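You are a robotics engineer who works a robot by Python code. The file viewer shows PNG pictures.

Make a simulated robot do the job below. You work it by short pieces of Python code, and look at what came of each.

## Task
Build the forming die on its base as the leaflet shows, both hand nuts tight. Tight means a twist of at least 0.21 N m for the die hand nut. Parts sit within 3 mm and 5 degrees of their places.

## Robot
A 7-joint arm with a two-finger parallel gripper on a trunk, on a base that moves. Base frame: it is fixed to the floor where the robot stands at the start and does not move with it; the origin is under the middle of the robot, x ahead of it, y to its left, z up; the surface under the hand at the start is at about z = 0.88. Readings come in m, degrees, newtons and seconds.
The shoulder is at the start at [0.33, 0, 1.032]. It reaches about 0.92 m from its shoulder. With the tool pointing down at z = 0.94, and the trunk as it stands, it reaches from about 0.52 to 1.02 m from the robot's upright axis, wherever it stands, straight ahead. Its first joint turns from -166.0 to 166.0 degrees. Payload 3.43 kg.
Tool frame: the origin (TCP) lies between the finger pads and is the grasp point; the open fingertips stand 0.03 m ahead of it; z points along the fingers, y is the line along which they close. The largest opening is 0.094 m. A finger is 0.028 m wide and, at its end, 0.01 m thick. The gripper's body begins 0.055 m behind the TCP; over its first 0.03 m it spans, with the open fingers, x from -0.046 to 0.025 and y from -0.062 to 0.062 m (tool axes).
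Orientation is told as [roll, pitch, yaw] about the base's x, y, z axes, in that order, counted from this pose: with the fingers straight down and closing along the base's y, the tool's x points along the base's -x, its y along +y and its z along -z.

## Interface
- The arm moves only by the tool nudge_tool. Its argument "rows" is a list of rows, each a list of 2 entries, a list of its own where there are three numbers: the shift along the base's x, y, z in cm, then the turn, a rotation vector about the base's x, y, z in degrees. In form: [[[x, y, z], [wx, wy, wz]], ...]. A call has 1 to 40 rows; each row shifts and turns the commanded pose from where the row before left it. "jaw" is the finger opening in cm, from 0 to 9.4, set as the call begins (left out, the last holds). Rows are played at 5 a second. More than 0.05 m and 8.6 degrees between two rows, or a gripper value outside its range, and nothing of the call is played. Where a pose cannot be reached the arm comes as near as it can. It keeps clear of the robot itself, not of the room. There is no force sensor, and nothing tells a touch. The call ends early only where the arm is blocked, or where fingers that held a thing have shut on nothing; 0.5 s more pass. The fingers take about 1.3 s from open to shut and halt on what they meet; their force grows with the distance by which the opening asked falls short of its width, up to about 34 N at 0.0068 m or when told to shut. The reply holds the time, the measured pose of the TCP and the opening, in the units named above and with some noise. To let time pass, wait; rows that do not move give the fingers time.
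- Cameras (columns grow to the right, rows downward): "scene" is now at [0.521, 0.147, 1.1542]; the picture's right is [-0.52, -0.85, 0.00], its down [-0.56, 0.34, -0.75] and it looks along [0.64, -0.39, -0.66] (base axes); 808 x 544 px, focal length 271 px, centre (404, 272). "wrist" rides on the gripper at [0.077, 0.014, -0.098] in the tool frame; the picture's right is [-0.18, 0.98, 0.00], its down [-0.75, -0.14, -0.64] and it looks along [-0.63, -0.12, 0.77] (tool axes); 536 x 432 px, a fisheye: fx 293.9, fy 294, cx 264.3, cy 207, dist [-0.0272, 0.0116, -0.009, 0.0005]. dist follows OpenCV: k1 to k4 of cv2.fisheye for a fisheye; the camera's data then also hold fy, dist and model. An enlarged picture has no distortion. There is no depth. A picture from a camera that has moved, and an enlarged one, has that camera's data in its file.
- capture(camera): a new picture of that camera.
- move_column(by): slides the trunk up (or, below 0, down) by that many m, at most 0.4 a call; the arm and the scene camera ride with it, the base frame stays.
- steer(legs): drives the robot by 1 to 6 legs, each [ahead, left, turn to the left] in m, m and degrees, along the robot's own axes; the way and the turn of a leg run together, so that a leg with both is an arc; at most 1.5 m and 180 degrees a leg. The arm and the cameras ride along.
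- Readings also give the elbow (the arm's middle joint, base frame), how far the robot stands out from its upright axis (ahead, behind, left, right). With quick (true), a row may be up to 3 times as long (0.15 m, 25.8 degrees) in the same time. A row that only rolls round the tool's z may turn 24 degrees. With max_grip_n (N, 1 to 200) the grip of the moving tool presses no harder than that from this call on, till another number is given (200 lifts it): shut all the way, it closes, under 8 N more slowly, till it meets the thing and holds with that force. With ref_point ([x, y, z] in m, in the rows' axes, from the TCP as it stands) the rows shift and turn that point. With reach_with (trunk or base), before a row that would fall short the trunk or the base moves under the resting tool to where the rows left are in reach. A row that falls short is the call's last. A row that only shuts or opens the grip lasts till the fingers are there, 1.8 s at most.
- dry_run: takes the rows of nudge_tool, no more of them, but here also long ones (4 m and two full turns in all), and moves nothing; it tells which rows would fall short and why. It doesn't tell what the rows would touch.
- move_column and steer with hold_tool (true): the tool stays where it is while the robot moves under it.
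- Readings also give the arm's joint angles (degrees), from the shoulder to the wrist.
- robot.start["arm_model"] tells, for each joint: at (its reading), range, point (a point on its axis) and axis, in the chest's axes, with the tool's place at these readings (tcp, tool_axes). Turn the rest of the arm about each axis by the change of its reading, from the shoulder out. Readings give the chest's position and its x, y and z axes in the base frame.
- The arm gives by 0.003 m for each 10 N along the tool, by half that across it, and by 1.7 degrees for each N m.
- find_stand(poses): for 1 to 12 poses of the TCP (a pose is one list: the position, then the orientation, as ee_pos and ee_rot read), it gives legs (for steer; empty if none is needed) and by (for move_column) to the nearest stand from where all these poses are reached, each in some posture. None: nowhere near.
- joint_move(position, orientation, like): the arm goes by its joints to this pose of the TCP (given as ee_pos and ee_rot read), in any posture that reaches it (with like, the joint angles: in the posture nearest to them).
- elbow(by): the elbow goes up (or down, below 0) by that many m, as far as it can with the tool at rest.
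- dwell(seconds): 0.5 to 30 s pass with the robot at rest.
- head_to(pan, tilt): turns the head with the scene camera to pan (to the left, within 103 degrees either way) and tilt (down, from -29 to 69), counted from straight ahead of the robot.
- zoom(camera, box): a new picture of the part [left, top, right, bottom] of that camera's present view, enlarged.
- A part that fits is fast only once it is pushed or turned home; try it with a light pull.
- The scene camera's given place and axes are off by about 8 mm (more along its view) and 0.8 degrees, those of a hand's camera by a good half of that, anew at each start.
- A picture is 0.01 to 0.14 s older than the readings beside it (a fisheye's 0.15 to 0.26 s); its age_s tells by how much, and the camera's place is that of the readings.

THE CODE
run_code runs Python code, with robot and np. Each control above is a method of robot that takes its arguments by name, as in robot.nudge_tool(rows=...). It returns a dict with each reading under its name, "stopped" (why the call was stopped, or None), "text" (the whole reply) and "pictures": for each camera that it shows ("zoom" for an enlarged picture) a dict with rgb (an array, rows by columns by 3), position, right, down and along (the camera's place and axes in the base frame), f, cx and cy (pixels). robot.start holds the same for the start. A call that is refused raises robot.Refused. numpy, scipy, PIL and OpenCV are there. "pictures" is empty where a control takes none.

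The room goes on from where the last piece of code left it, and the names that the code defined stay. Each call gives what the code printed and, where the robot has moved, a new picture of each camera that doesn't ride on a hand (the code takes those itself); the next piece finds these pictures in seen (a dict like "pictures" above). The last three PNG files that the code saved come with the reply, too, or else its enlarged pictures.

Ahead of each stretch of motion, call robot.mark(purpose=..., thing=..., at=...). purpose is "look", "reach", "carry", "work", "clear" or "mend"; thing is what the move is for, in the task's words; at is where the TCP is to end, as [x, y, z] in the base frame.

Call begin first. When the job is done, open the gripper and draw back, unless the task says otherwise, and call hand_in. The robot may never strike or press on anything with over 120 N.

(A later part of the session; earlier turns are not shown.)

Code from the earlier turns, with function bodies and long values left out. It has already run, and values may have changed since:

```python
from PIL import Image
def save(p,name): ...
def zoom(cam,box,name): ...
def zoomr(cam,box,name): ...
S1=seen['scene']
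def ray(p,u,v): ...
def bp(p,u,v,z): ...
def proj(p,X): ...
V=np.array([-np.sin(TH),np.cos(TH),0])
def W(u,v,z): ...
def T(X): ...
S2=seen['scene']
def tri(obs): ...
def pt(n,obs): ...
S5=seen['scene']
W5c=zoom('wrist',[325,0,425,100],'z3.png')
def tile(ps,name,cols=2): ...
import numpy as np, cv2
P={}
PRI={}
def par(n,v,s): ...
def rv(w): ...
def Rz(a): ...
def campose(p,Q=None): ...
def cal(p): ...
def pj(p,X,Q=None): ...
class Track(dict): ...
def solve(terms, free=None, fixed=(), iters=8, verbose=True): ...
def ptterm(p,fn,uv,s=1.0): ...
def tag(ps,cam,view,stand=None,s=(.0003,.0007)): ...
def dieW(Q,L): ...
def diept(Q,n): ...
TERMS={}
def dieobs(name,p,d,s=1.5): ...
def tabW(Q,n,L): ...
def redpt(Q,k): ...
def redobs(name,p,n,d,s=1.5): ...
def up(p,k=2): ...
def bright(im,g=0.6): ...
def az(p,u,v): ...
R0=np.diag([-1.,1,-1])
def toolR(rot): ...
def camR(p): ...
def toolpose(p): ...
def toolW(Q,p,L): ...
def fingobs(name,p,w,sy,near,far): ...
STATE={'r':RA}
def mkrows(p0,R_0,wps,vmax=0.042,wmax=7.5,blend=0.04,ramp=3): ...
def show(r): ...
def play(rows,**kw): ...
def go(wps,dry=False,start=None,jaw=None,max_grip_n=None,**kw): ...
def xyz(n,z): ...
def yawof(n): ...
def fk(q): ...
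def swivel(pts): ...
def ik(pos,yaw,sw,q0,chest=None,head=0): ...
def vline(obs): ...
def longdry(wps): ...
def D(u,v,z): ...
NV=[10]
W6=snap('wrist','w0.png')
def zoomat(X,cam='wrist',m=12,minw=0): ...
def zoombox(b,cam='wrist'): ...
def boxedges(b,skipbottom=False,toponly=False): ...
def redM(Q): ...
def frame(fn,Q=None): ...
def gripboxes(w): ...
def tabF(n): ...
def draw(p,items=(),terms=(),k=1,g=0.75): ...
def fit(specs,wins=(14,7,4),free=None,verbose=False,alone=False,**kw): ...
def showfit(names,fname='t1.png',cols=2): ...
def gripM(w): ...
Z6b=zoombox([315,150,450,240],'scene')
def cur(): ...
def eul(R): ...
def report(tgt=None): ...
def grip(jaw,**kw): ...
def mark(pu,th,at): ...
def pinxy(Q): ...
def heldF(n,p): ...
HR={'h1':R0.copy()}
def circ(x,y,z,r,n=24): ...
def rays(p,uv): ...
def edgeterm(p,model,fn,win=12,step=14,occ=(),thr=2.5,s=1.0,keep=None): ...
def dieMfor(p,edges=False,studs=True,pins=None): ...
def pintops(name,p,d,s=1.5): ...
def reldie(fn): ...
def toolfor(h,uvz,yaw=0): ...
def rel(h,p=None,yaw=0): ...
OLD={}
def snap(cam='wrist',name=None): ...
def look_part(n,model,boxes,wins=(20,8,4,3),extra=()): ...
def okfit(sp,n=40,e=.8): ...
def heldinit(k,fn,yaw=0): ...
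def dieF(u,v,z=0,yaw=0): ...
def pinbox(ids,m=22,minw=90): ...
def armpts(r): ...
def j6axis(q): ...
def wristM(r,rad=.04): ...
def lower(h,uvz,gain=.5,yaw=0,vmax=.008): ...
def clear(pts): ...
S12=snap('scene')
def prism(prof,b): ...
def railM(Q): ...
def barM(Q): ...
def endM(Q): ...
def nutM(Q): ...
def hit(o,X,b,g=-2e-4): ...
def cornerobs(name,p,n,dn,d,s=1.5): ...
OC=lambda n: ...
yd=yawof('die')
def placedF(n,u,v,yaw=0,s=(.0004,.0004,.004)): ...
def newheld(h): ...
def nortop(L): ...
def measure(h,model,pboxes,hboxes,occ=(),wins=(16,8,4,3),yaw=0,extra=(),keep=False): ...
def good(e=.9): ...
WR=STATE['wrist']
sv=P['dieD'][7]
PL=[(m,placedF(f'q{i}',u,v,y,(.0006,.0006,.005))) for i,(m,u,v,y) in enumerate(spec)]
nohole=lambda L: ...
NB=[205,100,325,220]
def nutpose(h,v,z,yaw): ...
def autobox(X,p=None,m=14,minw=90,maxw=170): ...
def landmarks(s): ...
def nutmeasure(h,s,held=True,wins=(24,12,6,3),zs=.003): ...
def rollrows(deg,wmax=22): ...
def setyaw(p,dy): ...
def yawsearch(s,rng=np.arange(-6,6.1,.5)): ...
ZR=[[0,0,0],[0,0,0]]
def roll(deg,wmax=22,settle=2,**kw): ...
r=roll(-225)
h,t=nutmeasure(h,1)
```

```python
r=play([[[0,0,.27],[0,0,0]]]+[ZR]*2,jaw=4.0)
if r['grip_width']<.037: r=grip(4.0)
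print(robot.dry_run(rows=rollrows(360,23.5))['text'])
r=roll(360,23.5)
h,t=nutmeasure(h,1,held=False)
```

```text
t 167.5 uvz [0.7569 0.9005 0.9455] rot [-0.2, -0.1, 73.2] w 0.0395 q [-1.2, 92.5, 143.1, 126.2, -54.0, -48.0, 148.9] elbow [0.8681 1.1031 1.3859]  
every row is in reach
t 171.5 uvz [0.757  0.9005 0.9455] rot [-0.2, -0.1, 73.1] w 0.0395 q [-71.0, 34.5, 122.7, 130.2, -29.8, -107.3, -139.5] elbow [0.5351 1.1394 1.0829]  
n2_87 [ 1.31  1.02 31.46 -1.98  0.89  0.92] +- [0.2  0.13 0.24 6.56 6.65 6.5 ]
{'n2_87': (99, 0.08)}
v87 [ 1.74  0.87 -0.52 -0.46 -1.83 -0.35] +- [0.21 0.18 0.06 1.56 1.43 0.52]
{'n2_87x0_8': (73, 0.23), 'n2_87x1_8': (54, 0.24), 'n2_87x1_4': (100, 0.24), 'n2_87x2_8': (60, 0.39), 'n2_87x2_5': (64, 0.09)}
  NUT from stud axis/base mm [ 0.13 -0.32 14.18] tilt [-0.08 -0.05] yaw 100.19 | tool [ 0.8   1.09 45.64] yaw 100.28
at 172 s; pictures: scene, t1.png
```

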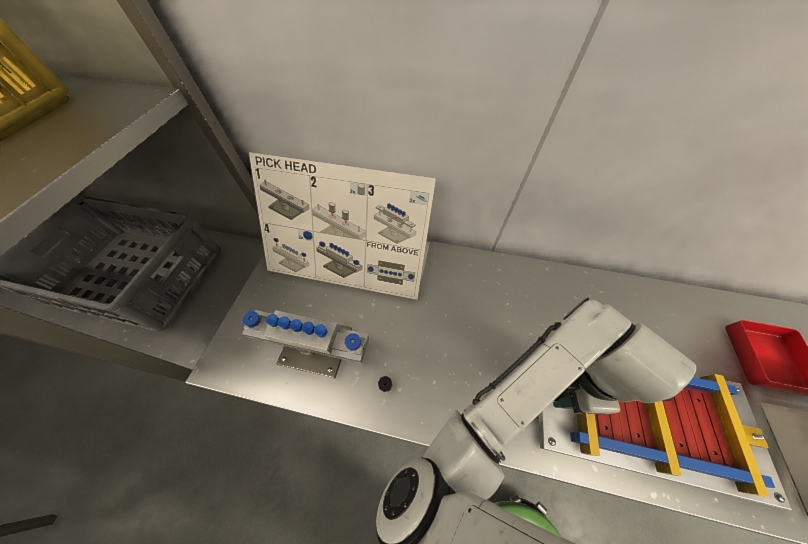

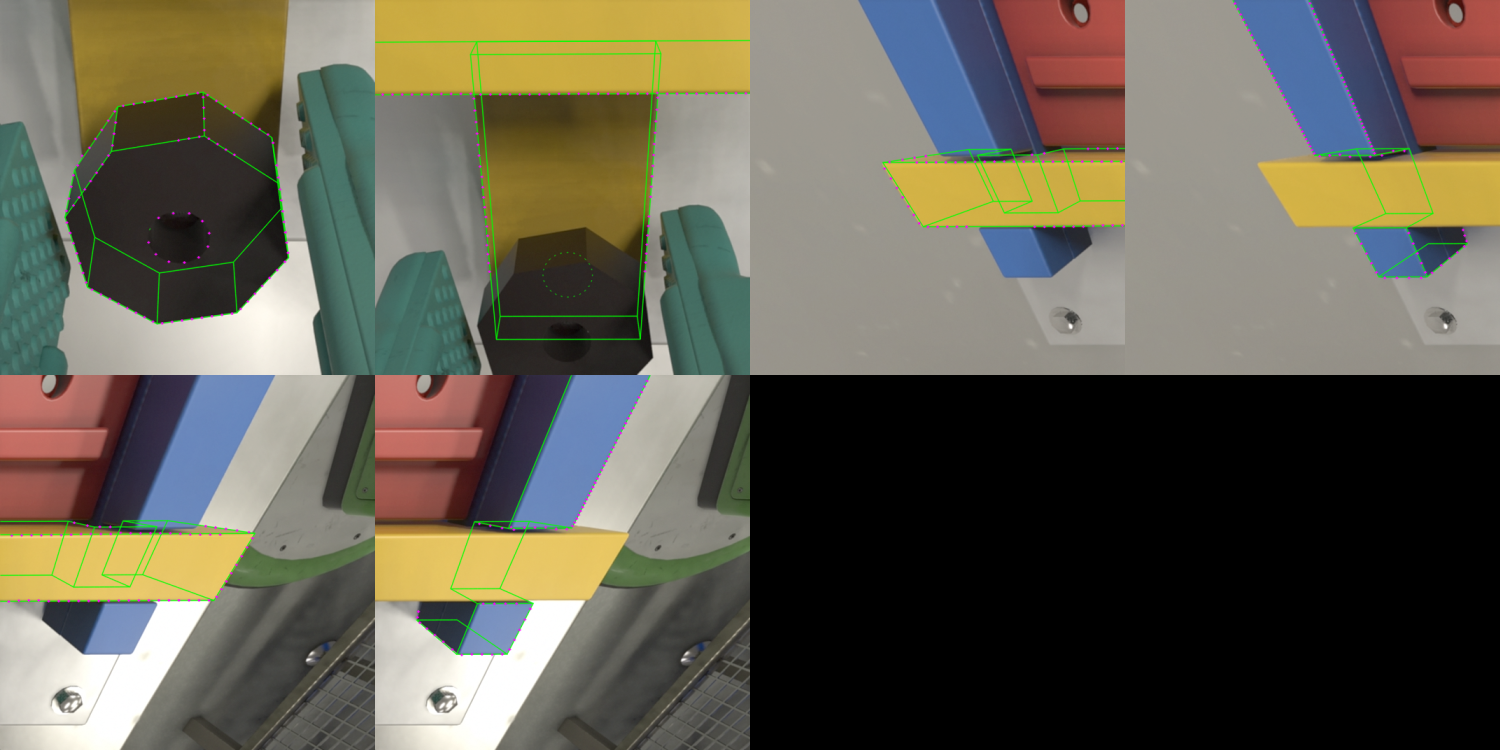

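```python
def regrip(h,dz=0):
    t,R=cur();d=R@np.r_[P[h][0]-.0002,P[h][1]-.0001,0];dy=-np.degrees(P[h][5]);dy=(dy+22.5)%45-22.5
    assert np.linalg.norm(d)<.004 and abs(dy)<8.5
    if abs(dy)<1: dy=0
    STATE['yaw']+=dy
    r=play([[[float(d[0]*100),float(d[1]*100),dz*100],[0,0,float(dy)]]]+[ZR]*3,jaw=0)
    if r['grip_width']>.0295: r=grip(0)
    P[h][[0,1,5]]=[.0002,.0001,0];P[h][2]+=dz
    return r
def release(dz=0):
    r=play([[[0,0,dz*100],[0,0,0]]]+[ZR]*2,jaw=4.0) if dz else grip(4.0)
    if r['grip_width']<.037: r=grip(4.0)
    assert r['grip_width']>.037
regrip(h)
r=roll(-360,23.5)
h,t=nutmeasure(h,1)
```

```text
t 172.4 uvz [0.7562 0.9005 0.9456] rot [-0.2, -0.1, 73.1] w 0.0287 q [-71.0, 34.5, 122.9, 130.2, -29.7, -107.3, -139.7] elbow [0.5329 1.1395 1.0854]  
t 176.8 uvz [0.7566 0.8985 0.9436] rot [0.1, -0.2, 72.7] w 0.0287 q [-1.1, 92.1, 143.1, 125.9, -53.9, -48.3, 149.2] elbow [0.8686 1.1029 1.3863]  
n2_88 [ 0.9   0.04 30.68 -0.04  1.34 -1.75] +- [0.22 0.14 0.27 6.49 5.51 6.58]
{'n2_88': (74, 0.08)}
v88 [ 0.66  0.51 -0.99 -0.72 -0.93 -0.38] +- [0.21 0.18 0.05 1.59 1.44 0.53]
{'n2_88x0_8': (60, 0.21), 'n2_88x1_8': (50, 0.34), 'n2_88x1_4': (103, 0.22), 'n2_88x2_8': (57, 0.37), 'n2_88x2_5': (64, 0.09)}
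  NUT from stud axis/base mm [ 0.17 -0.33 12.98] tilt [-0.08 -0.11] yaw 99.99 | tool [ 0.02  0.47 43.66] yaw 99.93
at 177 s; pictures: scene, t1.png
```

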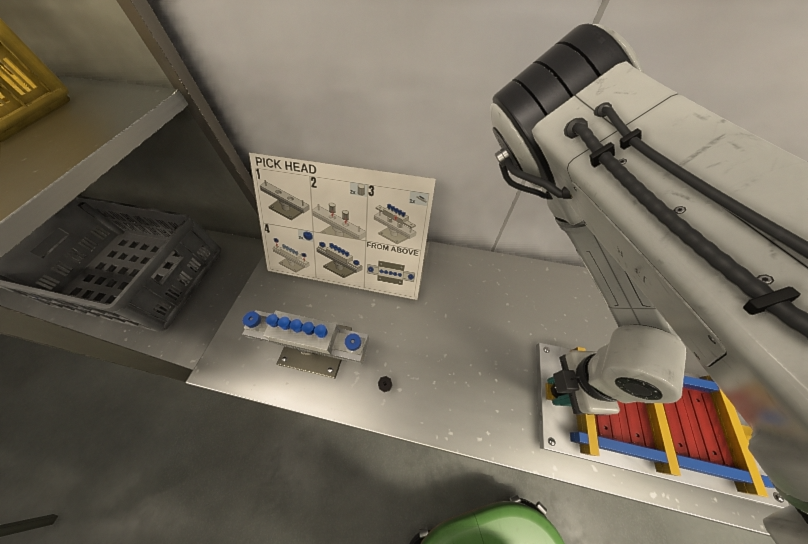

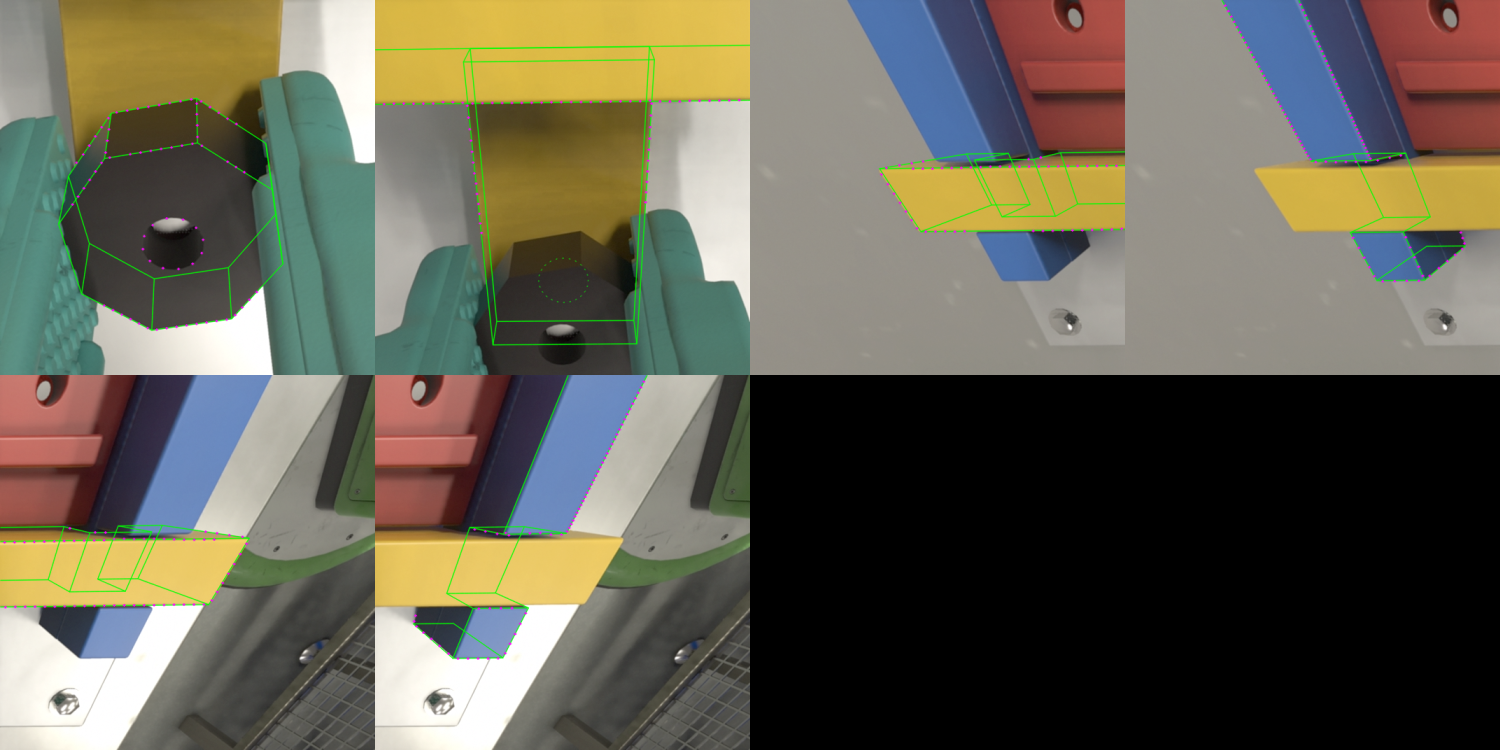

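```python
import io,contextlib
def quiet(f,*a,**k):
    b=io.StringIO()
    with contextlib.redirect_stdout(b): out=f(*a,**k)
    print('\n'.join(l for l in b.getvalue().splitlines() if 'NUT' in l or l.startswith('n')));return out
for i in range(2):
    z0=t[2]
    release();roll(360,23.5);P[h][2]+=.0015
    h,t=quiet(nutmeasure,h,1,held=False)
    regrip(h)
    r=roll(-360,23.5)
    h,t=quiet(nutmeasure,h,1)
    if r['stopped'] or r['grip_width']>.0295 or abs(z0-t[2]-.00125)>.0004: print('CHECK');break
```

```text
t 178.2 uvz [0.7569 0.9007 0.9447] rot [0.0, -0.1, 72.9] w 0.0395 q [-1.1, 92.2, 143.0, 126.1, -53.9, -48.4, 149.1] elbow [0.8721 1.1027 1.3858]  
t 182.1 uvz [0.757  0.8992 0.9453] rot [-0.1, 0.0, 73.1] w 0.0395 q [-72.4, 33.9, 123.5, 130.2, -29.1, -107.5, -138.6] elbow [0.5342 1.1354 1.0798]  
n2_89 [ 0.31 -0.05 31.83 -0.75 -1.22 -5.66] +- [0.2  0.11 0.24 6.19 6.53 6.16]
  NUT from stud axis/base mm [ 0.18 -0.34 12.88] tilt [ 0.04 -0.04] yaw 100.09 | tool [ 0.07 -0.03 44.71] yaw 99.8
t 183.7 uvz [0.7568 0.8993 0.945 ] rot [-0.1, 0.0, 73.1] w 0.0286 q [-72.5, 33.9, 123.5, 130.2, -29.1, -107.4, -138.6] elbow [0.5304 1.1383 1.0827]  
t 187.6 uvz [0.7562 0.8997 0.9433] rot [-0.1, -0.1, 72.8] w 0.0286 q [-2.1, 91.5, 142.5, 126.0, -53.9, -49.1, 150.2] elbow [0.8678 1.1073 1.3814]  
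n2_90 [ 1.09  0.04 31.49 -0.07 -0.07  2.34] +- [0.21 0.14 0.27 6.46 5.39 6.58]
  NUT from stud axis/base mm [ 0.15 -0.33 11.66] tilt [-0.09 -0.14] yaw 100.02 | tool [-0.06  0.68 43.15] yaw 100.19
t 188.6 uvz [0.7573 0.8984 0.9451] rot [-0.1, -0.1, 72.8] w 0.0396 q [-2.0, 91.8, 142.3, 126.1, -54.2, -49.0, 150.2] elbow [0.8667 1.1029 1.3824]  
t 192.5 uvz [0.7557 0.8987 0.945 ] rot [-0.2, 0.0, 72.9] w 0.0396 q [-72.9, 33.6, 123.7, 130.5, -28.9, -107.8, -138.2] elbow [0.5282 1.1366 1.0818]  
n2_91 [ 0.93 -0.62 33.98 -1.05 -1.52  6.84] +- [0.2  0.12 0.25 6.42 6.48 6.48]
  NUT from stud axis/base mm [ 0.16 -0.35 11.62] tilt [-0.06 -0.03] yaw 99.57 | tool [-0.69  0.49 45.59] yaw 99.99
t 193.4 uvz [0.7573 0.8988 0.9458] rot [-0.1, 0.0, 72.8] w 0.0289 q [-72.6, 33.4, 123.4, 130.2, -28.8, -108.0, -138.1] elbow [0.5276 1.1354 1.0811]  
t 197.3 uvz [0.7565 0.8981 0.9442] rot [-0.2, 0.0, 72.8] w 0.0289 q [0.1, 93.2, 143.6, 126.4, -53.6, -47.2, 147.5] elbow [0.8737 1.0957 1.3902]  
n2_92 [-0.09  0.06 33.6  -1.16 -1.96  5.9 ] +- [0.22 0.14 0.29 6.5  5.5  6.71]
  NUT from stud axis/base mm [ 0.14 -0.38 10.42] tilt [-0.16 -0.05] yaw 100.05 | tool [ 0.06 -0.43 44.01] yaw 100.43
at 197 s; pictures: scene, t1.png
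```

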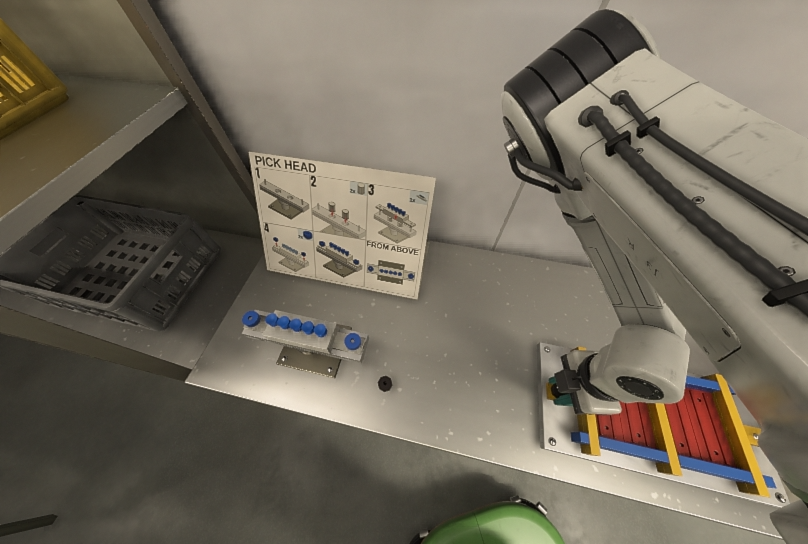

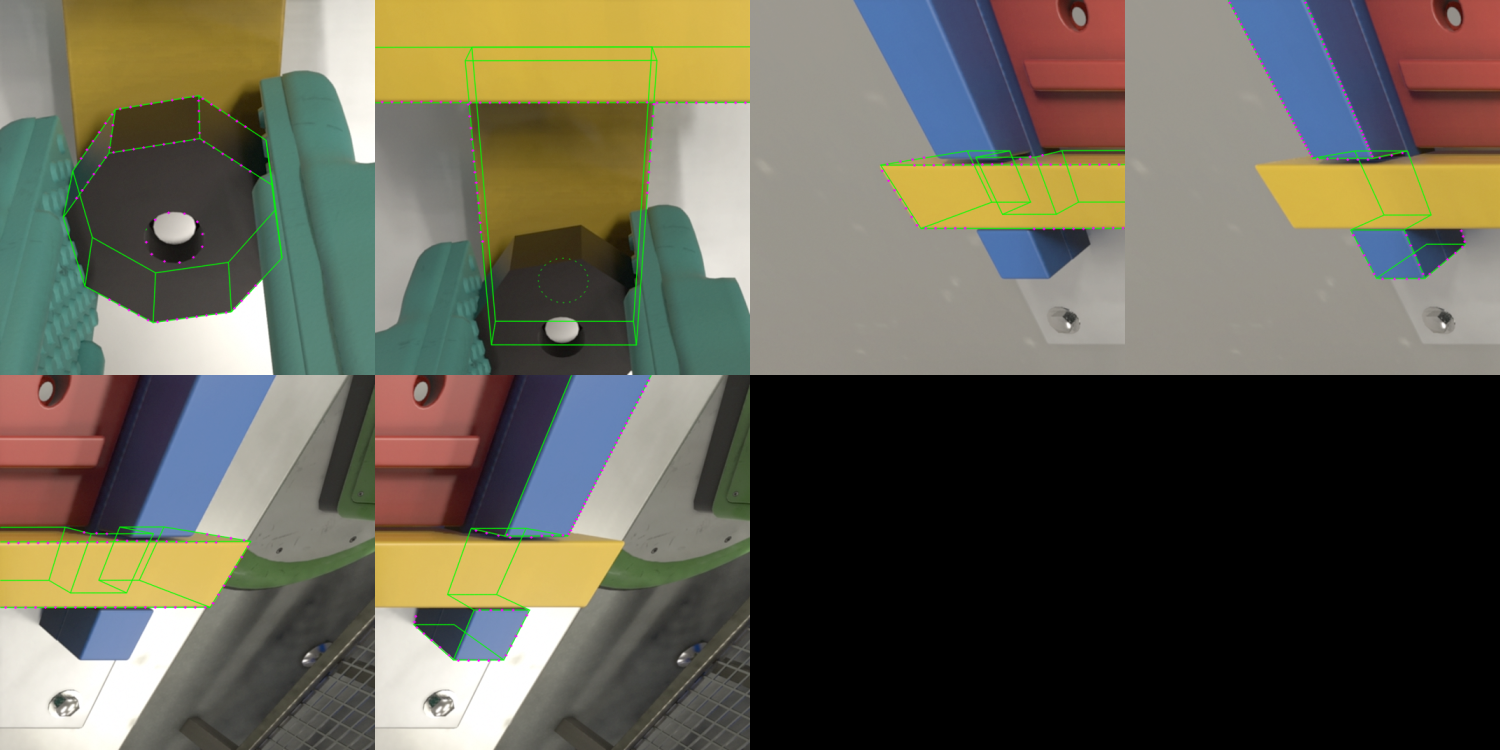

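```python
release();roll(360,23.5);P[h][2]+=.0015
h,t=quiet(nutmeasure,h,1,held=False)
regrip(h,-.0015)
def inhand(h):
    cur();p=STATE['wrist'];k=h.split('_')[0]+f'_{NV[0]}';HR[k]=HR[h];z=zoombox(NB);best=None
    for a in (0,.1,.2,.3,-.1,-.2,-.3):
        x=P[h].copy();x[3:]=[0,0,a];par(k,x,[.002,.001,.002,.01,.015,.2])
        with contextlib.redirect_stdout(io.StringIO()): fit({k:(z,nutM,heldF(k,p))},wins=(24,12,6,3),free=[k],alone=True)
        sc=(np.abs(TERMS[k](P))*TERMS[k].sc<.6).sum()
        if best is None or sc>best[0]: best=(sc,P[k].copy(),TERMS[k])
        if sc>58: break
    P[k][:]=best[1];TERMS.pop(k);OLD[k]=best[2]
    lag=(STATE['r']['ee_rot'][2]-STATE['yaw']+180)%360-180
    print(f"   nut in hand {np.round(P[k][:3]*1000,2)} twist {np.degrees(P[k][5]):.2f} deg, fit {best[0]}, hand lag {lag:.2f}, w {STATE['r']['grip_width']}")
    return k,np.degrees(P[k][5]),lag
r=roll(-200,23.5);h,tw,lag=inhand(h);done=200
while done<355 and abs(tw)<1.2 and lag<.8 and not r['stopped']:
    r=roll(-15,10,settle=1);done+=15;h,tw,lag=inhand(h)
print(done);h,t=quiet(nutmeasure,h,1)
```

```text
t 198.2 uvz [0.757  0.8977 0.9437] rot [-0.2, 0.0, 72.8] w 0.0397 q [0.1, 93.3, 143.7, 126.4, -53.7, -47.1, 147.7] elbow [0.8741 1.0952 1.3906]  
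t 202.0 uvz [0.7571 0.8977 0.9437] rot [-0.1, -0.2, 72.9] w 0.0397 q [-69.7, 35.1, 122.5, 130.0, -30.2, -106.8, -140.7] elbow [0.5393 1.1426 1.0865]  
n2_93 [ 0.08  0.73 34.07 -1.68  0.1   0.77] +- [0.2  0.13 0.25 6.78 6.11 6.67]
  NUT from stud axis/base mm [ 0.2  -0.3  10.36] tilt [-0.07 -0.1 ] yaw 99.61 | tool [ 0.81 -0.18 44.43] yaw 99.69
t 202.9 uvz [0.7567 0.8991 0.9436] rot [-0.1, -0.3, 72.8] w 0.0287 q [-69.8, 35.2, 122.8, 129.9, -30.1, -106.5, -140.7] elbow [0.5406 1.1428 1.0861]  
t 205.4 uvz [0.7563 0.899  0.9428] rot [-0.3, -0.1, -126.4] w 0.0308 q [-16.9, 81.2, 133.3, 125.7, -54.4, -62.4, 5.3] elbow [0.8094 1.1779 1.3199]  
   nut in hand [ 0.48  0.05 31.94] twist 24.93 deg, fit 82, hand lag 0.82, w 0.0308
200
n2_94 [  0.47   0.06  31.95  -2.05  -0.48 435.29] +- [0.21 0.13 0.27 6.11 5.6  6.43]
  NUT from stud axis/base mm [ 0.38 -0.42 10.05] tilt [0.32 0.09] yaw -123.94 | tool [ 0.47 -0.87 41.99] yaw -98.96
at 205 s; pictures: scene, t1.png
```

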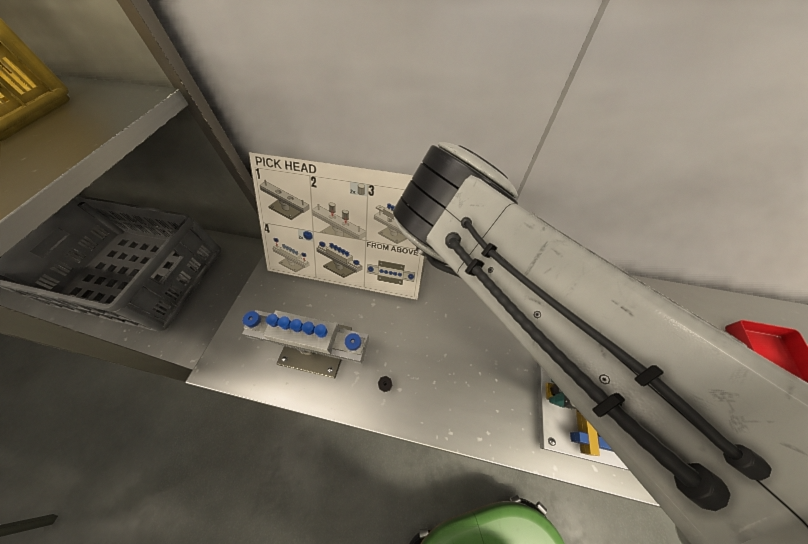

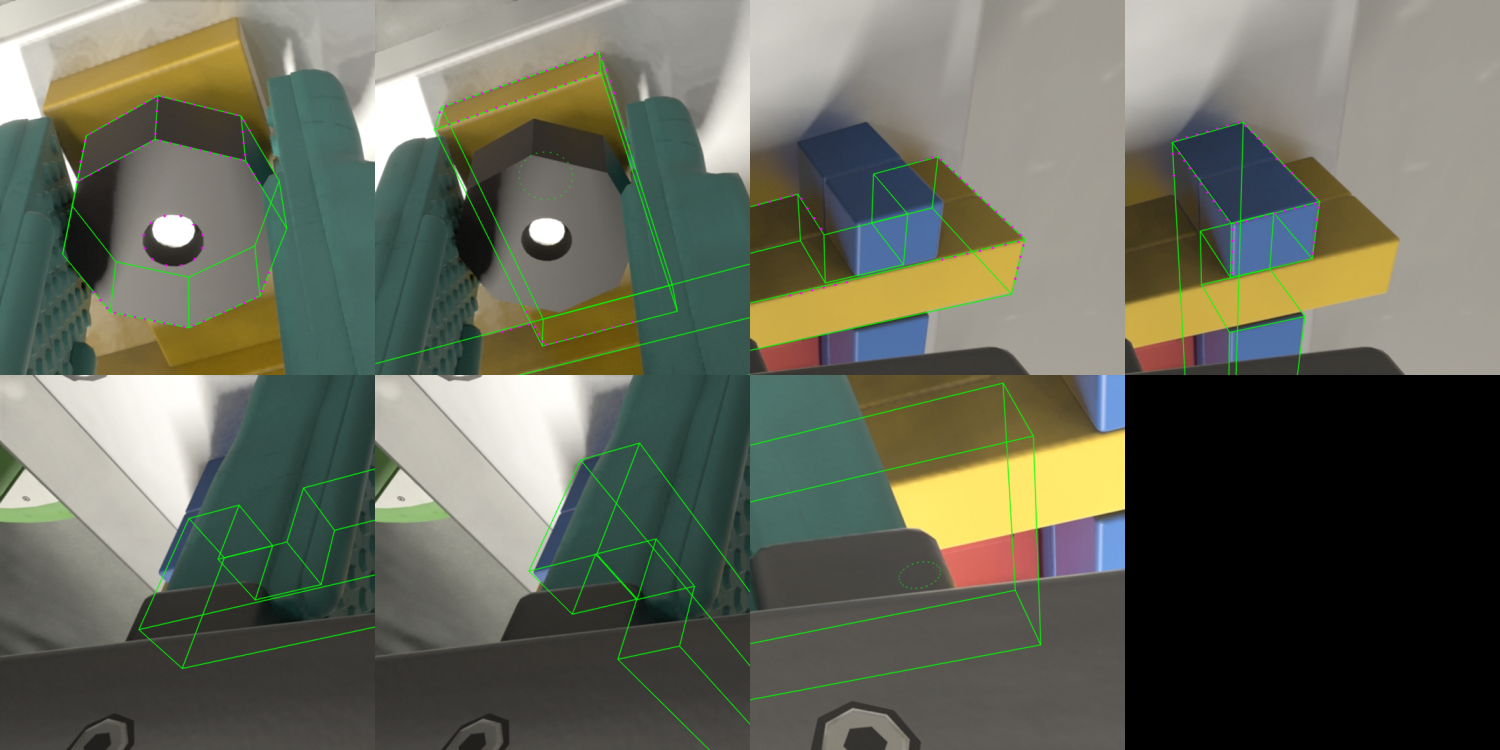

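```python
lt=pt('leaflet top left',[(cal(W5c),183,211),(cal(S5),626,265),(cal(S2),540,240),(cal(S1),610,61),(cal(S12),559,318)])
lb=pt('leaflet bottom left',[(cal(S5),531,439),(cal(S2),473,387),(cal(S1),501,308),(cal(S12),503,441),(cal(WR),73/2,30/2)])
LE=np.array([lb+(lt-lb)*a-V*b for a in np.linspace(0,1,80) for b in np.linspace(0,.08,17)])
# camera housing from the head-camera picture
def camM(Q):
    return np.array(boxedges((.058,.102,-.006,.034,-.128,-.080))+boxedges((.03,.085,-.004,.024,-.15,-.10))),[]
Image.fromarray(draw(Z6b,[(camM,lambda Q,L:toolW(Q,W6,L))])).save('t1.png')
def boxd(X,b): return np.linalg.norm(np.maximum(0,np.maximum(np.array(b[0::2])-X,X-np.array(b[1::2]))),axis=1).min()
HB=dict(cam=(.058,.102,-.006,.034,-.128,-.080),arm=(.03,.085,-.004,.024,-.15,-.10),body=(-.022,.022,-.051,.051,-.115,-.053),plug=(-.046,-.02,-.016,.016,-.115,-.06))
for yaw in list(range(60,10,-10))+[0,-45,-90,-135,-160,-180]+list(range(-200,-250,-10)):
    o=[]
    for z in(.042,.068):
        X=(LE-D(0,-sv,z))@toolR([0,0,yd+yaw]);o.append({k:round(boxd(X,b)*1000) for k,b in HB.items()})
    print(yaw,o)
def wristclear(q,pts):
    a=j6axis(q);X=LE-pts[5];s=X@a;rr=np.linalg.norm(X-np.outer(s,a),axis=1)
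    return min(np.hypot(np.maximum(0,np.maximum(s0-s,s-s1)),np.maximum(0,rr-rad)).min() for s0,s1,rad in[(-.07,.037,.037),(-.1,-.07,.032)])
for dv in (0,-.1,-.2,-.3):
  ch=np.array(STATE['r']['chest position'])+V*dv;q=np.array([26.,50,92,95,-50,-92,-94]);o=[]
  for sw in(150,135,120,105,90,75,60,45):
    q,ok,pts=ik(D(0,-sv,.044),yd,sw,q,ch);o.append((sw,round(wristclear(q,pts)*1000),round(q[6])))
  print(dv,o)
```

```text
leaflet top left [0.7946 0.4726 1.144 ] [2.7, 0.3, 0.3, 0.4, 0.5]
leaflet bottom left [0.6442 0.4704 0.8834] [0.3, 0.9, 0.7, 1.8, 2.8]
60 [{'cam': 0, 'arm': 9, 'body': 41, 'plug': 83}, {'cam': 10, 'arm': 20, 'body': 34, 'plug': 79}]
50 [{'cam': 10, 'arm': 20, 'body': 36, 'plug': 80}, {'cam': 20, 'arm': 30, 'body': 27, 'plug': 75}]
40 [{'cam': 22, 'arm': 31, 'body': 29, 'plug': 76}, {'cam': 31, 'arm': 40, 'body': 19, 'plug': 71}]
30 [{'cam': 34, 'arm': 41, 'body': 21, 'plug': 72}, {'cam': 41, 'arm': 48, 'body': 13, 'plug': 66}]
20 [{'cam': 45, 'arm': 50, 'body': 15, 'plug': 67}, {'cam': 51, 'arm': 55, 'body': 11, 'plug': 62}]
0 [{'cam': 65, 'arm': 63, 'body': 16, 'plug': 59}, {'cam': 70, 'arm': 66, 'body': 16, 'plug': 53}]
-45 [{'cam': 104, 'arm': 85, 'body': 15, 'plug': 38}, {'cam': 106, 'arm': 86, 'body': 15, 'plug': 29}]
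-90 [{'cam': 125, 'arm': 97, 'body': 45, 'plug': 21}, {'cam': 125, 'arm': 96, 'body': 45, 'plug': 21}]
-135 [{'cam': 104, 'arm': 76, 'body': 33, 'plug': 23}, {'cam': 97, 'arm': 72, 'body': 23, 'plug': 23}]
-160 [{'cam': 83, 'arm': 60, 'body': 15, 'plug': 36}, {'cam': 74, 'arm': 56, 'body': 11, 'plug': 37}]
-180 [{'cam': 65, 'arm': 47, 'body': 16, 'plug': 51}, {'cam': 54, 'arm': 43, 'body': 16, 'plug': 51}]
-200 [{'cam': 45, 'arm': 36, 'body': 16, 'plug': 59}, {'cam': 33, 'arm': 31, 'body': 12, 'plug': 59}]
-210 [{'cam': 36, 'arm': 30, 'body': 14, 'plug': 63}, {'cam': 23, 'arm': 22, 'body': 12, 'plug': 63}]
-220 [{'cam': 26, 'arm': 22, 'body': 14, 'plug': 68}, {'cam': 13, 'arm': 13, 'body': 14, 'plug': 68}]
-230 [{'cam': 16, 'arm': 13, 'body': 17, 'plug': 72}, {'cam': 3, 'arm': 2, 'body': 17, 'plug': 72}]
-240 [{'cam': 5, 'arm': 4, 'body': 23, 'plug': 76}, {'cam': 0, 'arm': 0, 'body': 23, 'plug': 76}]
0 [(150, 37, -73), (135, 33, -83), (120, 28, -92), (105, 23, -99), (90, 19, -104), (75, 16, -107), (60, 15, -108), (45, 18, -105)]
-0.1 [(150, 37, -69), (135, 34, -81), (120, 28, -91), (105, 22, -100), (90, 16, -106), (75, 11, -112), (60, 6, -116), (45, 4, -119)]
-0.2 [(150, 37, -61), (135, 37, -74), (120, 32, -85), (105, 26, -95), (90, 19, -103), (75, 12, -111), (60, 4, -118), (45, 0, -126)]
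-0.3 [(150, 32, -44), (135, 37, -58), (120, 37, -70), (105, 34, -81), (90, 29, -91), (75, 21, -101), (60, 12, -110), (45, 1, -121)]
at 205 s; pictures: t1.png
```

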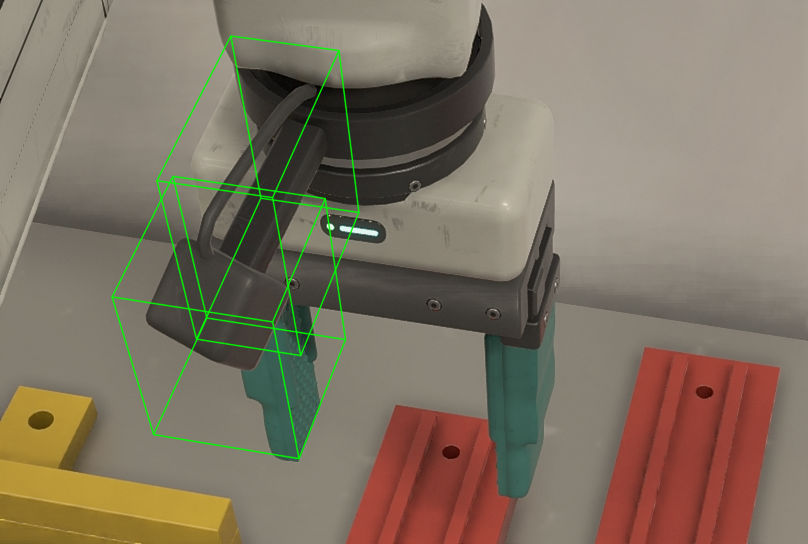

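```python
t,R=cur();mark('clear','left die hand nut',t+[0,0,.06])
grip(4.2)
h,t=quiet(nutmeasure,h,1,held=False);NL=reldie(heldF(h,STATE['wrist']))
t,R=cur();yn=yawof('nut1')+45;print(yn-yd,STATE['yaw']-yd)
tg=tabW(P,'nut1',[0,0,.035])[0]
mark('reach','right die hand nut',tg)
wps=[(t+[0,0,.055],STATE['yaw']),(tg+[0,0,.08]-V*.02,yn),(tg+[0,0,.028],yn)]
go(wps,blend=[.025,.025],dry=True)
rows=mkrows(t,R,wps,blend=[.025,.025])+[ZR];STATE['yaw']=yn;play(rows)
look_part('nut1',nutM,[[205,80,315,190]]);report(tg)
S=snap('scene');z=zoombox([510,360,610,427],'scene');Image.fromarray(bright(up(z,1))).save('t2.png')
```

```text
t 206.2 uvz [0.7574 0.8995 0.9431] rot [-0.3, 0.0, -127.0] w 0.0417 q [-16.8, 81.4, 133.3, 125.8, -54.5, -62.4, 5.7] elbow [0.8117 1.178  1.3195]  
n2_95 [  0.32  -0.16  32.77  -2.41  -1.39 424.12] +- [0.21 0.12 0.25 6.42 6.06 6.66]
  NUT from stud axis/base mm [ 0.67 -0.64  9.57] tilt [0.19 0.19] yaw -123.99 | tool [ 0.94 -0.95 42.35] yaw -99.65
28.9187467740979 -100.0
22 every row is in reach
t 211.8 uvz [0.6983 1.2502 0.9445] rot [0.0, 0.0, 1.4] w 0.0417 q [-97.2, 63.6, 110.9, 108.0, -58.1, -80.5, -19.8] elbow [0.3766 1.2359 1.2216]  
v96 [ 1.04 -1.71  1.51 -1.44 -0.93 -0.42] +- [0.36 0.29 0.66 1.86 1.83 1.92]
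{'nut1_96_0': (60, 0.86)}
  tool uvz [0.6996 1.2482 0.9446] rpy [-0.06  0.03  1.3 ] err mm [ 1.05  0.97 30.44]
at 212 s; pictures: scene, w0.png, t1.png, t2.png
```

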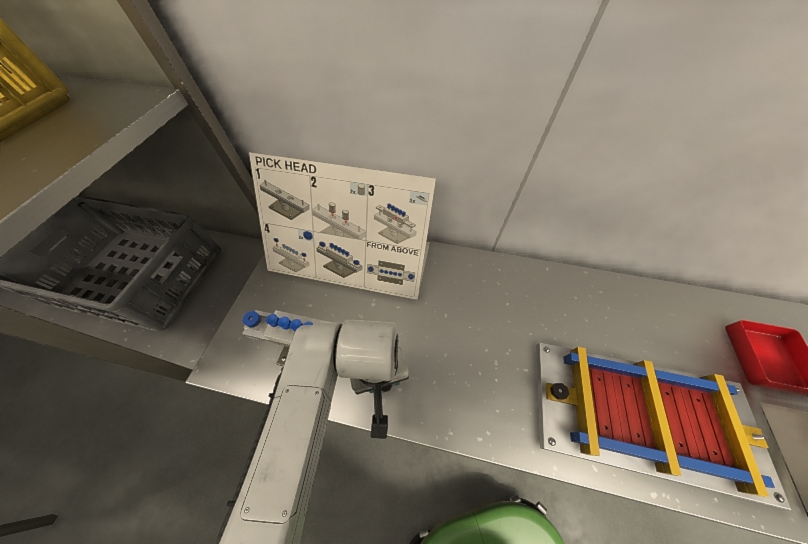

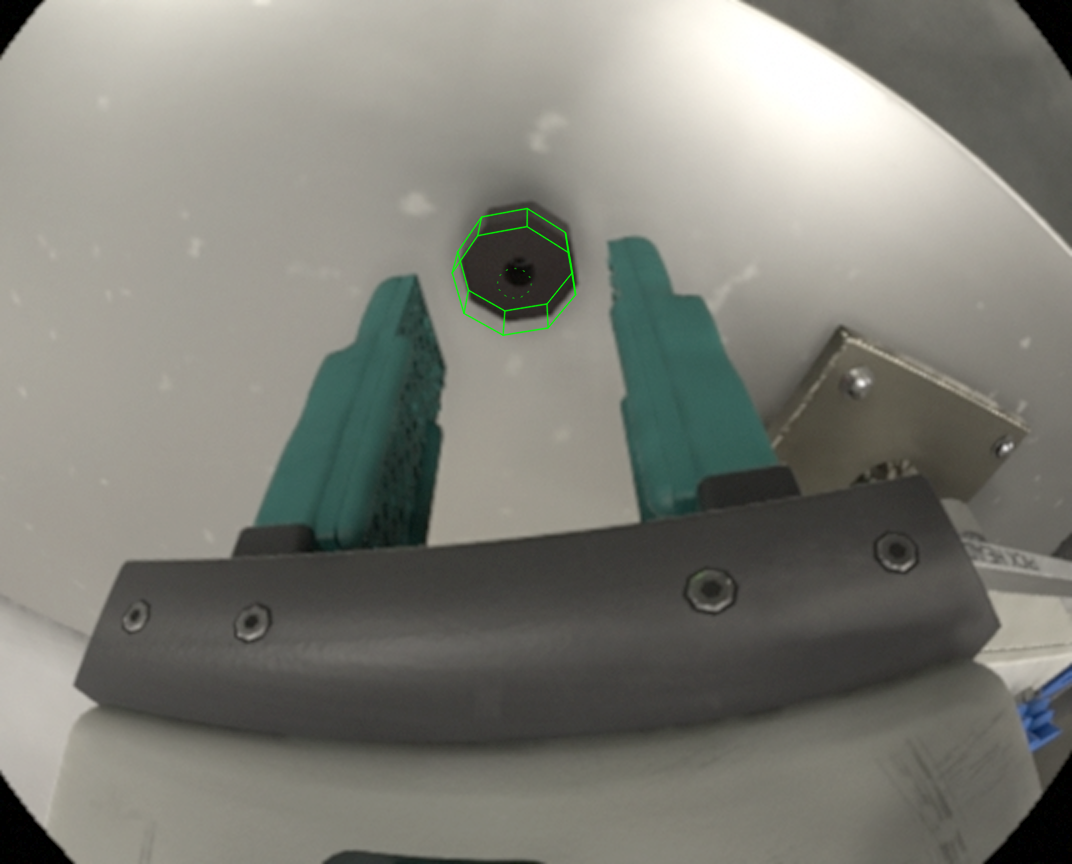

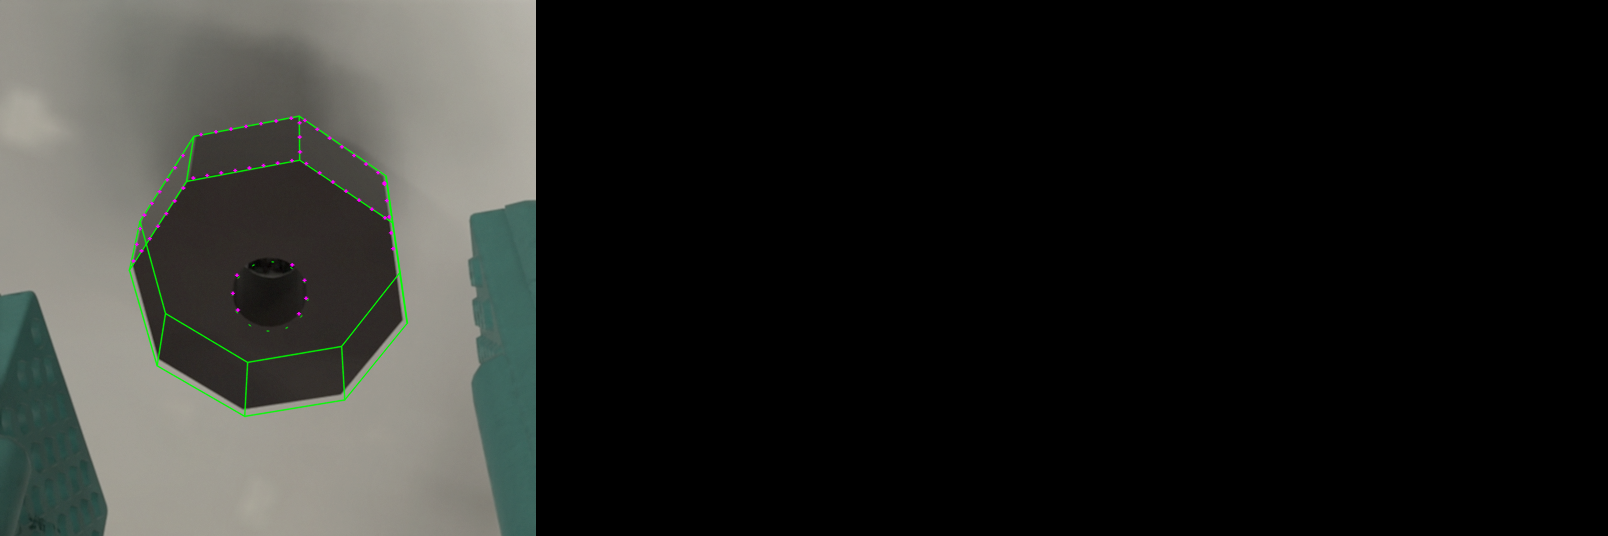

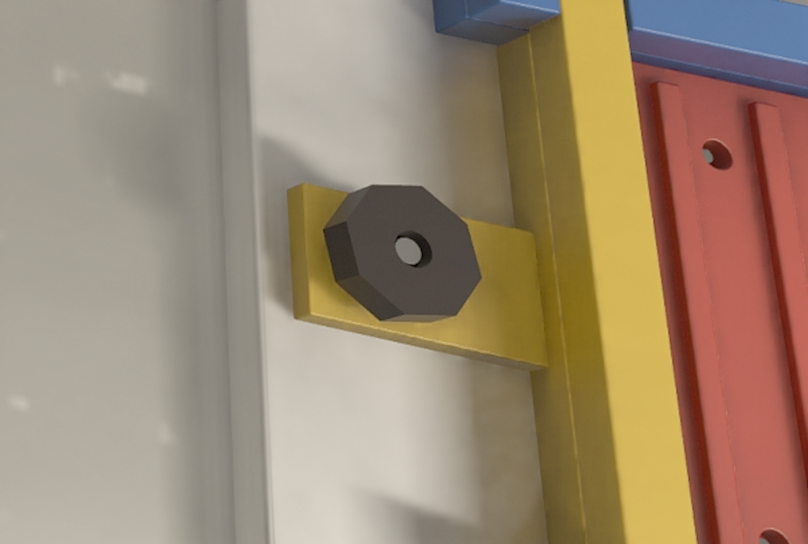

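```python
p=STATE['wrist'];PRI[p['view']][1][:3]=[.0015,.0015,.005]
fit(STATE['sp'],wins=(16,8,4,3),free=[p['view']],alone=True,verbose=True);report(tg)
assert okfit(STATE['sp'],70,.6)
for n in STATE['sp']: OLD[n]=TERMS.pop(n)
t,R=cur();t[2]=min(t[2],STATE['r']['ee_pos'][2])
rows=mkrows(t,R,[(tg,yn)],vmax=.012)+[ZR];play(rows)
cur();PRI[STATE['wrist']['view']][1][:3]=[.0015,.0015,.003]
look_part('nut1',nutM,[NB],wins=(30,16,8,4,3));report(tg)
assert okfit(STATE['sp'],70,.6) and np.linalg.norm(cur()[0]-tg)<.003
r=grip(0);assert .026<r['grip_width']<.032
HR['n1']=R0.copy();par('n1',[0,0,.035,0,0,0],[.002]*3+[.02]*3)
h,tw,lag=inhand('n1')
```

```text
v96 [-0.06 -1.57  5.2  -0.49  0.07  0.36] +- [0.31 0.31 0.41 1.92 1.91 1.95]
{'nut1_96_0': (99, 0.34)}
  tool uvz [0.6984 1.2479 0.9482] rpy [-0.01  0.09  1.34] err mm [-0.14  0.68 34.04]
t 213.0 uvz [0.6982 1.2488 0.9141] rot [0.1, 0.2, 1.9] w 0.0417 q [-97.2, 61.2, 113.1, 104.7, -55.6, -78.1, -19.0] elbow [0.3809 1.2238 1.2104]  
v98 [-0.64 -0.52  1.26 -0.18  0.2   0.55] +- [0.25 0.25 0.3  1.92 1.91 1.94]
{'nut1_98_0': (103, 0.33)}
  tool uvz [0.698  1.2486 0.9153] rpy [0.04 0.16 1.84] err mm [-0.51  1.4   1.19]
t 214.0 uvz [0.6983 1.2492 0.9145] rot [0.1, 0.2, 1.8] w 0.0289 q [-97.2, 61.2, 113.0, 104.7, -55.6, -78.1, -18.9] elbow [0.3809 1.2238 1.2104]  
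   nut in hand [ 0.85  0.04 33.55] twist -0.02 deg, fit 67, hand lag 0.10, w 0.0289
at 214 s; pictures: scene, w0.png, t1.png
```

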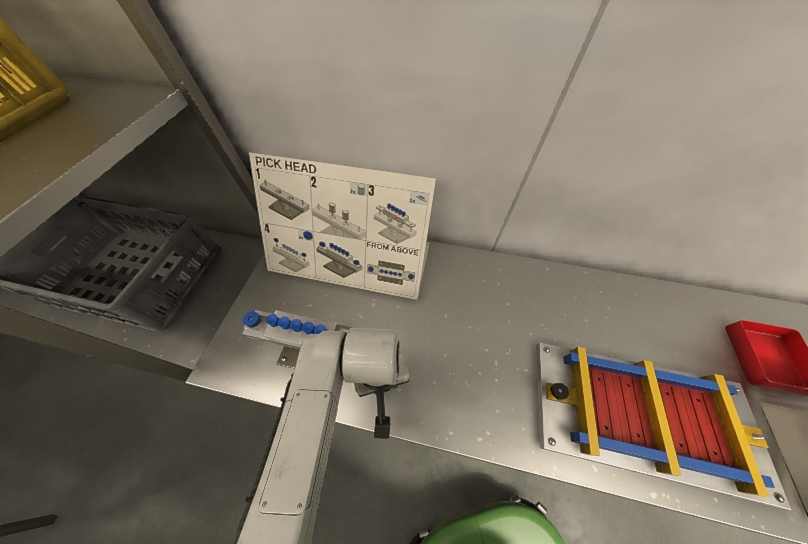

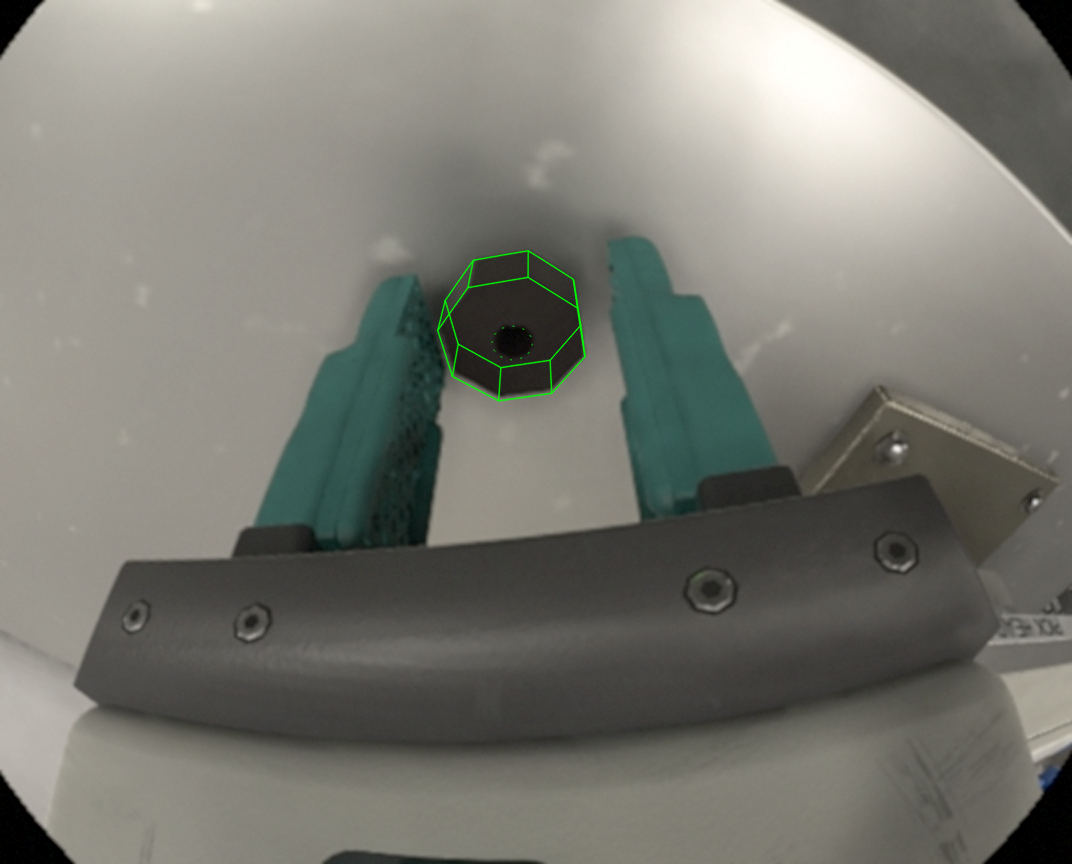

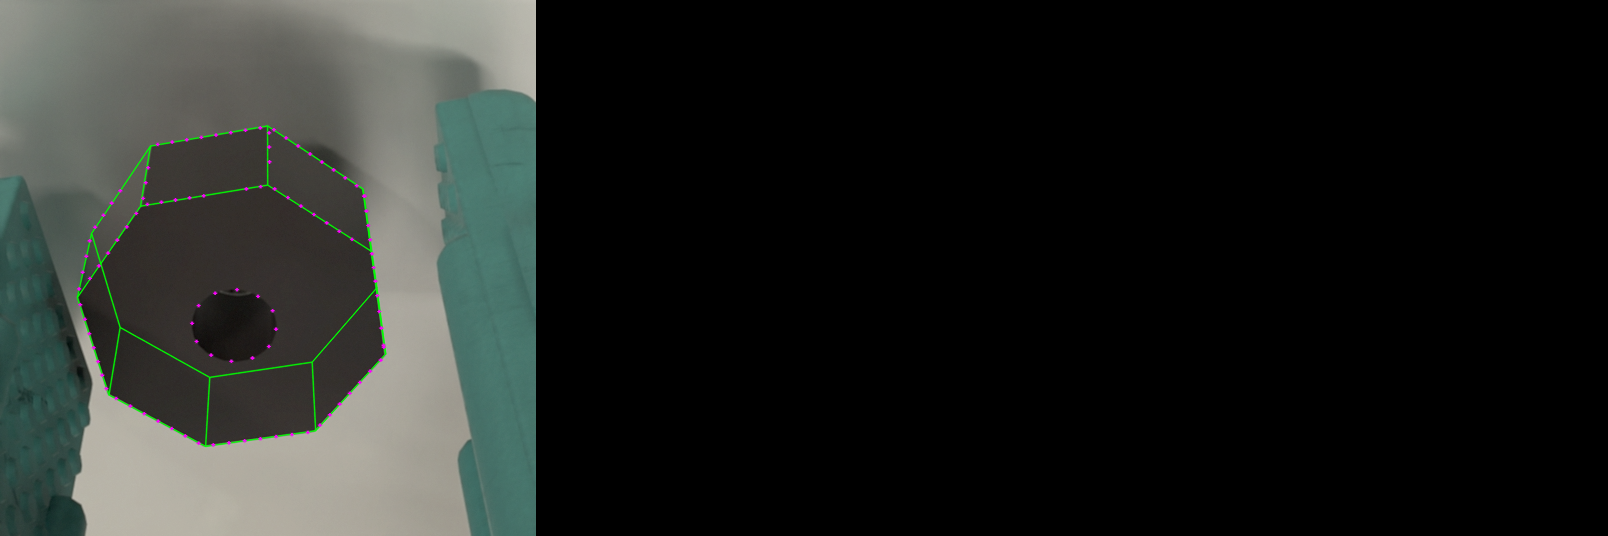

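```python
t,R=cur();Y0=41
a=nutpose(h,-sv,.034,Y0)
mark('carry','right die hand nut',a[0]-[0,0,.018])
wps=[(t+[0,0,.08]-V*.01,yn),(a[0]+[0,0,.03]+V*.022,a[1]),a]
rows=mkrows(t,R,wps,blend=[.04,.02],vmax=.04,ramp=4)+[ZR]*2
print(robot.dry_run(rows=rows)['text']);STATE['yaw']=a[1]
r=play(rows);report(a[0]);print(swivel(fk(r['joint angles'])[2]),wristclear(r['joint angles'],armpts(r)))
Image.fromarray(draw(STATE['wrist'],[(nutM,heldF(h,STATE['wrist'])),PL[7],(lambda Q:(np.array([[lb,lb+(lt-lb)*.55]]),[]),lambda Q,L:L)],k=2)).save('w0.png')
h,t=nutmeasure(h,-1)
```

```text
every row is in reach
t 219.3 uvz [0.7576 0.5379 0.9648] rot [0.2, -0.1, 13.7] w 0.0289 q [35.9, 50.9, 83.8, 88.9, -50.7, -94.3, -134.8] elbow [0.8158 0.8639 1.1698]  
  tool uvz [0.7564 0.5392 0.9648] rpy [ 0.15  0.   13.6 ] err mm [-1.94 -0.15 -1.49]
118.90629931666817 0.030361946842081607
n1_100 [ 0.75  0.03 33.61  1.3  -5.14 -0.3 ] +- [0.21 0.14 0.28 6.65 5.43 6.82]
{'n1_100': (74, 0.09)}
v100 [ 0.04 -1.1  -1.14  1.89 -0.71  0.86] +- [0.19 0.18 0.15 1.02 1.18 0.61]
{'n1_100x0_7': (58, 0.77), 'n1_100x1_7': (30, 1.25), 'n1_100x1_4': (16, 0.93), 'n1_100x2_7': (52, 0.79), 'n1_100x2_5': (45, 0.27), 'n1_100x4_2': (64, 0.4)}
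  NUT from stud axis/base mm [-1.45 -0.65 31.38] tilt [-0.16 -0.36] yaw 40.85 | tool [-0.8  -0.32 64.99] yaw 40.87
at 219 s; pictures: scene, w0.png, t1.png
```

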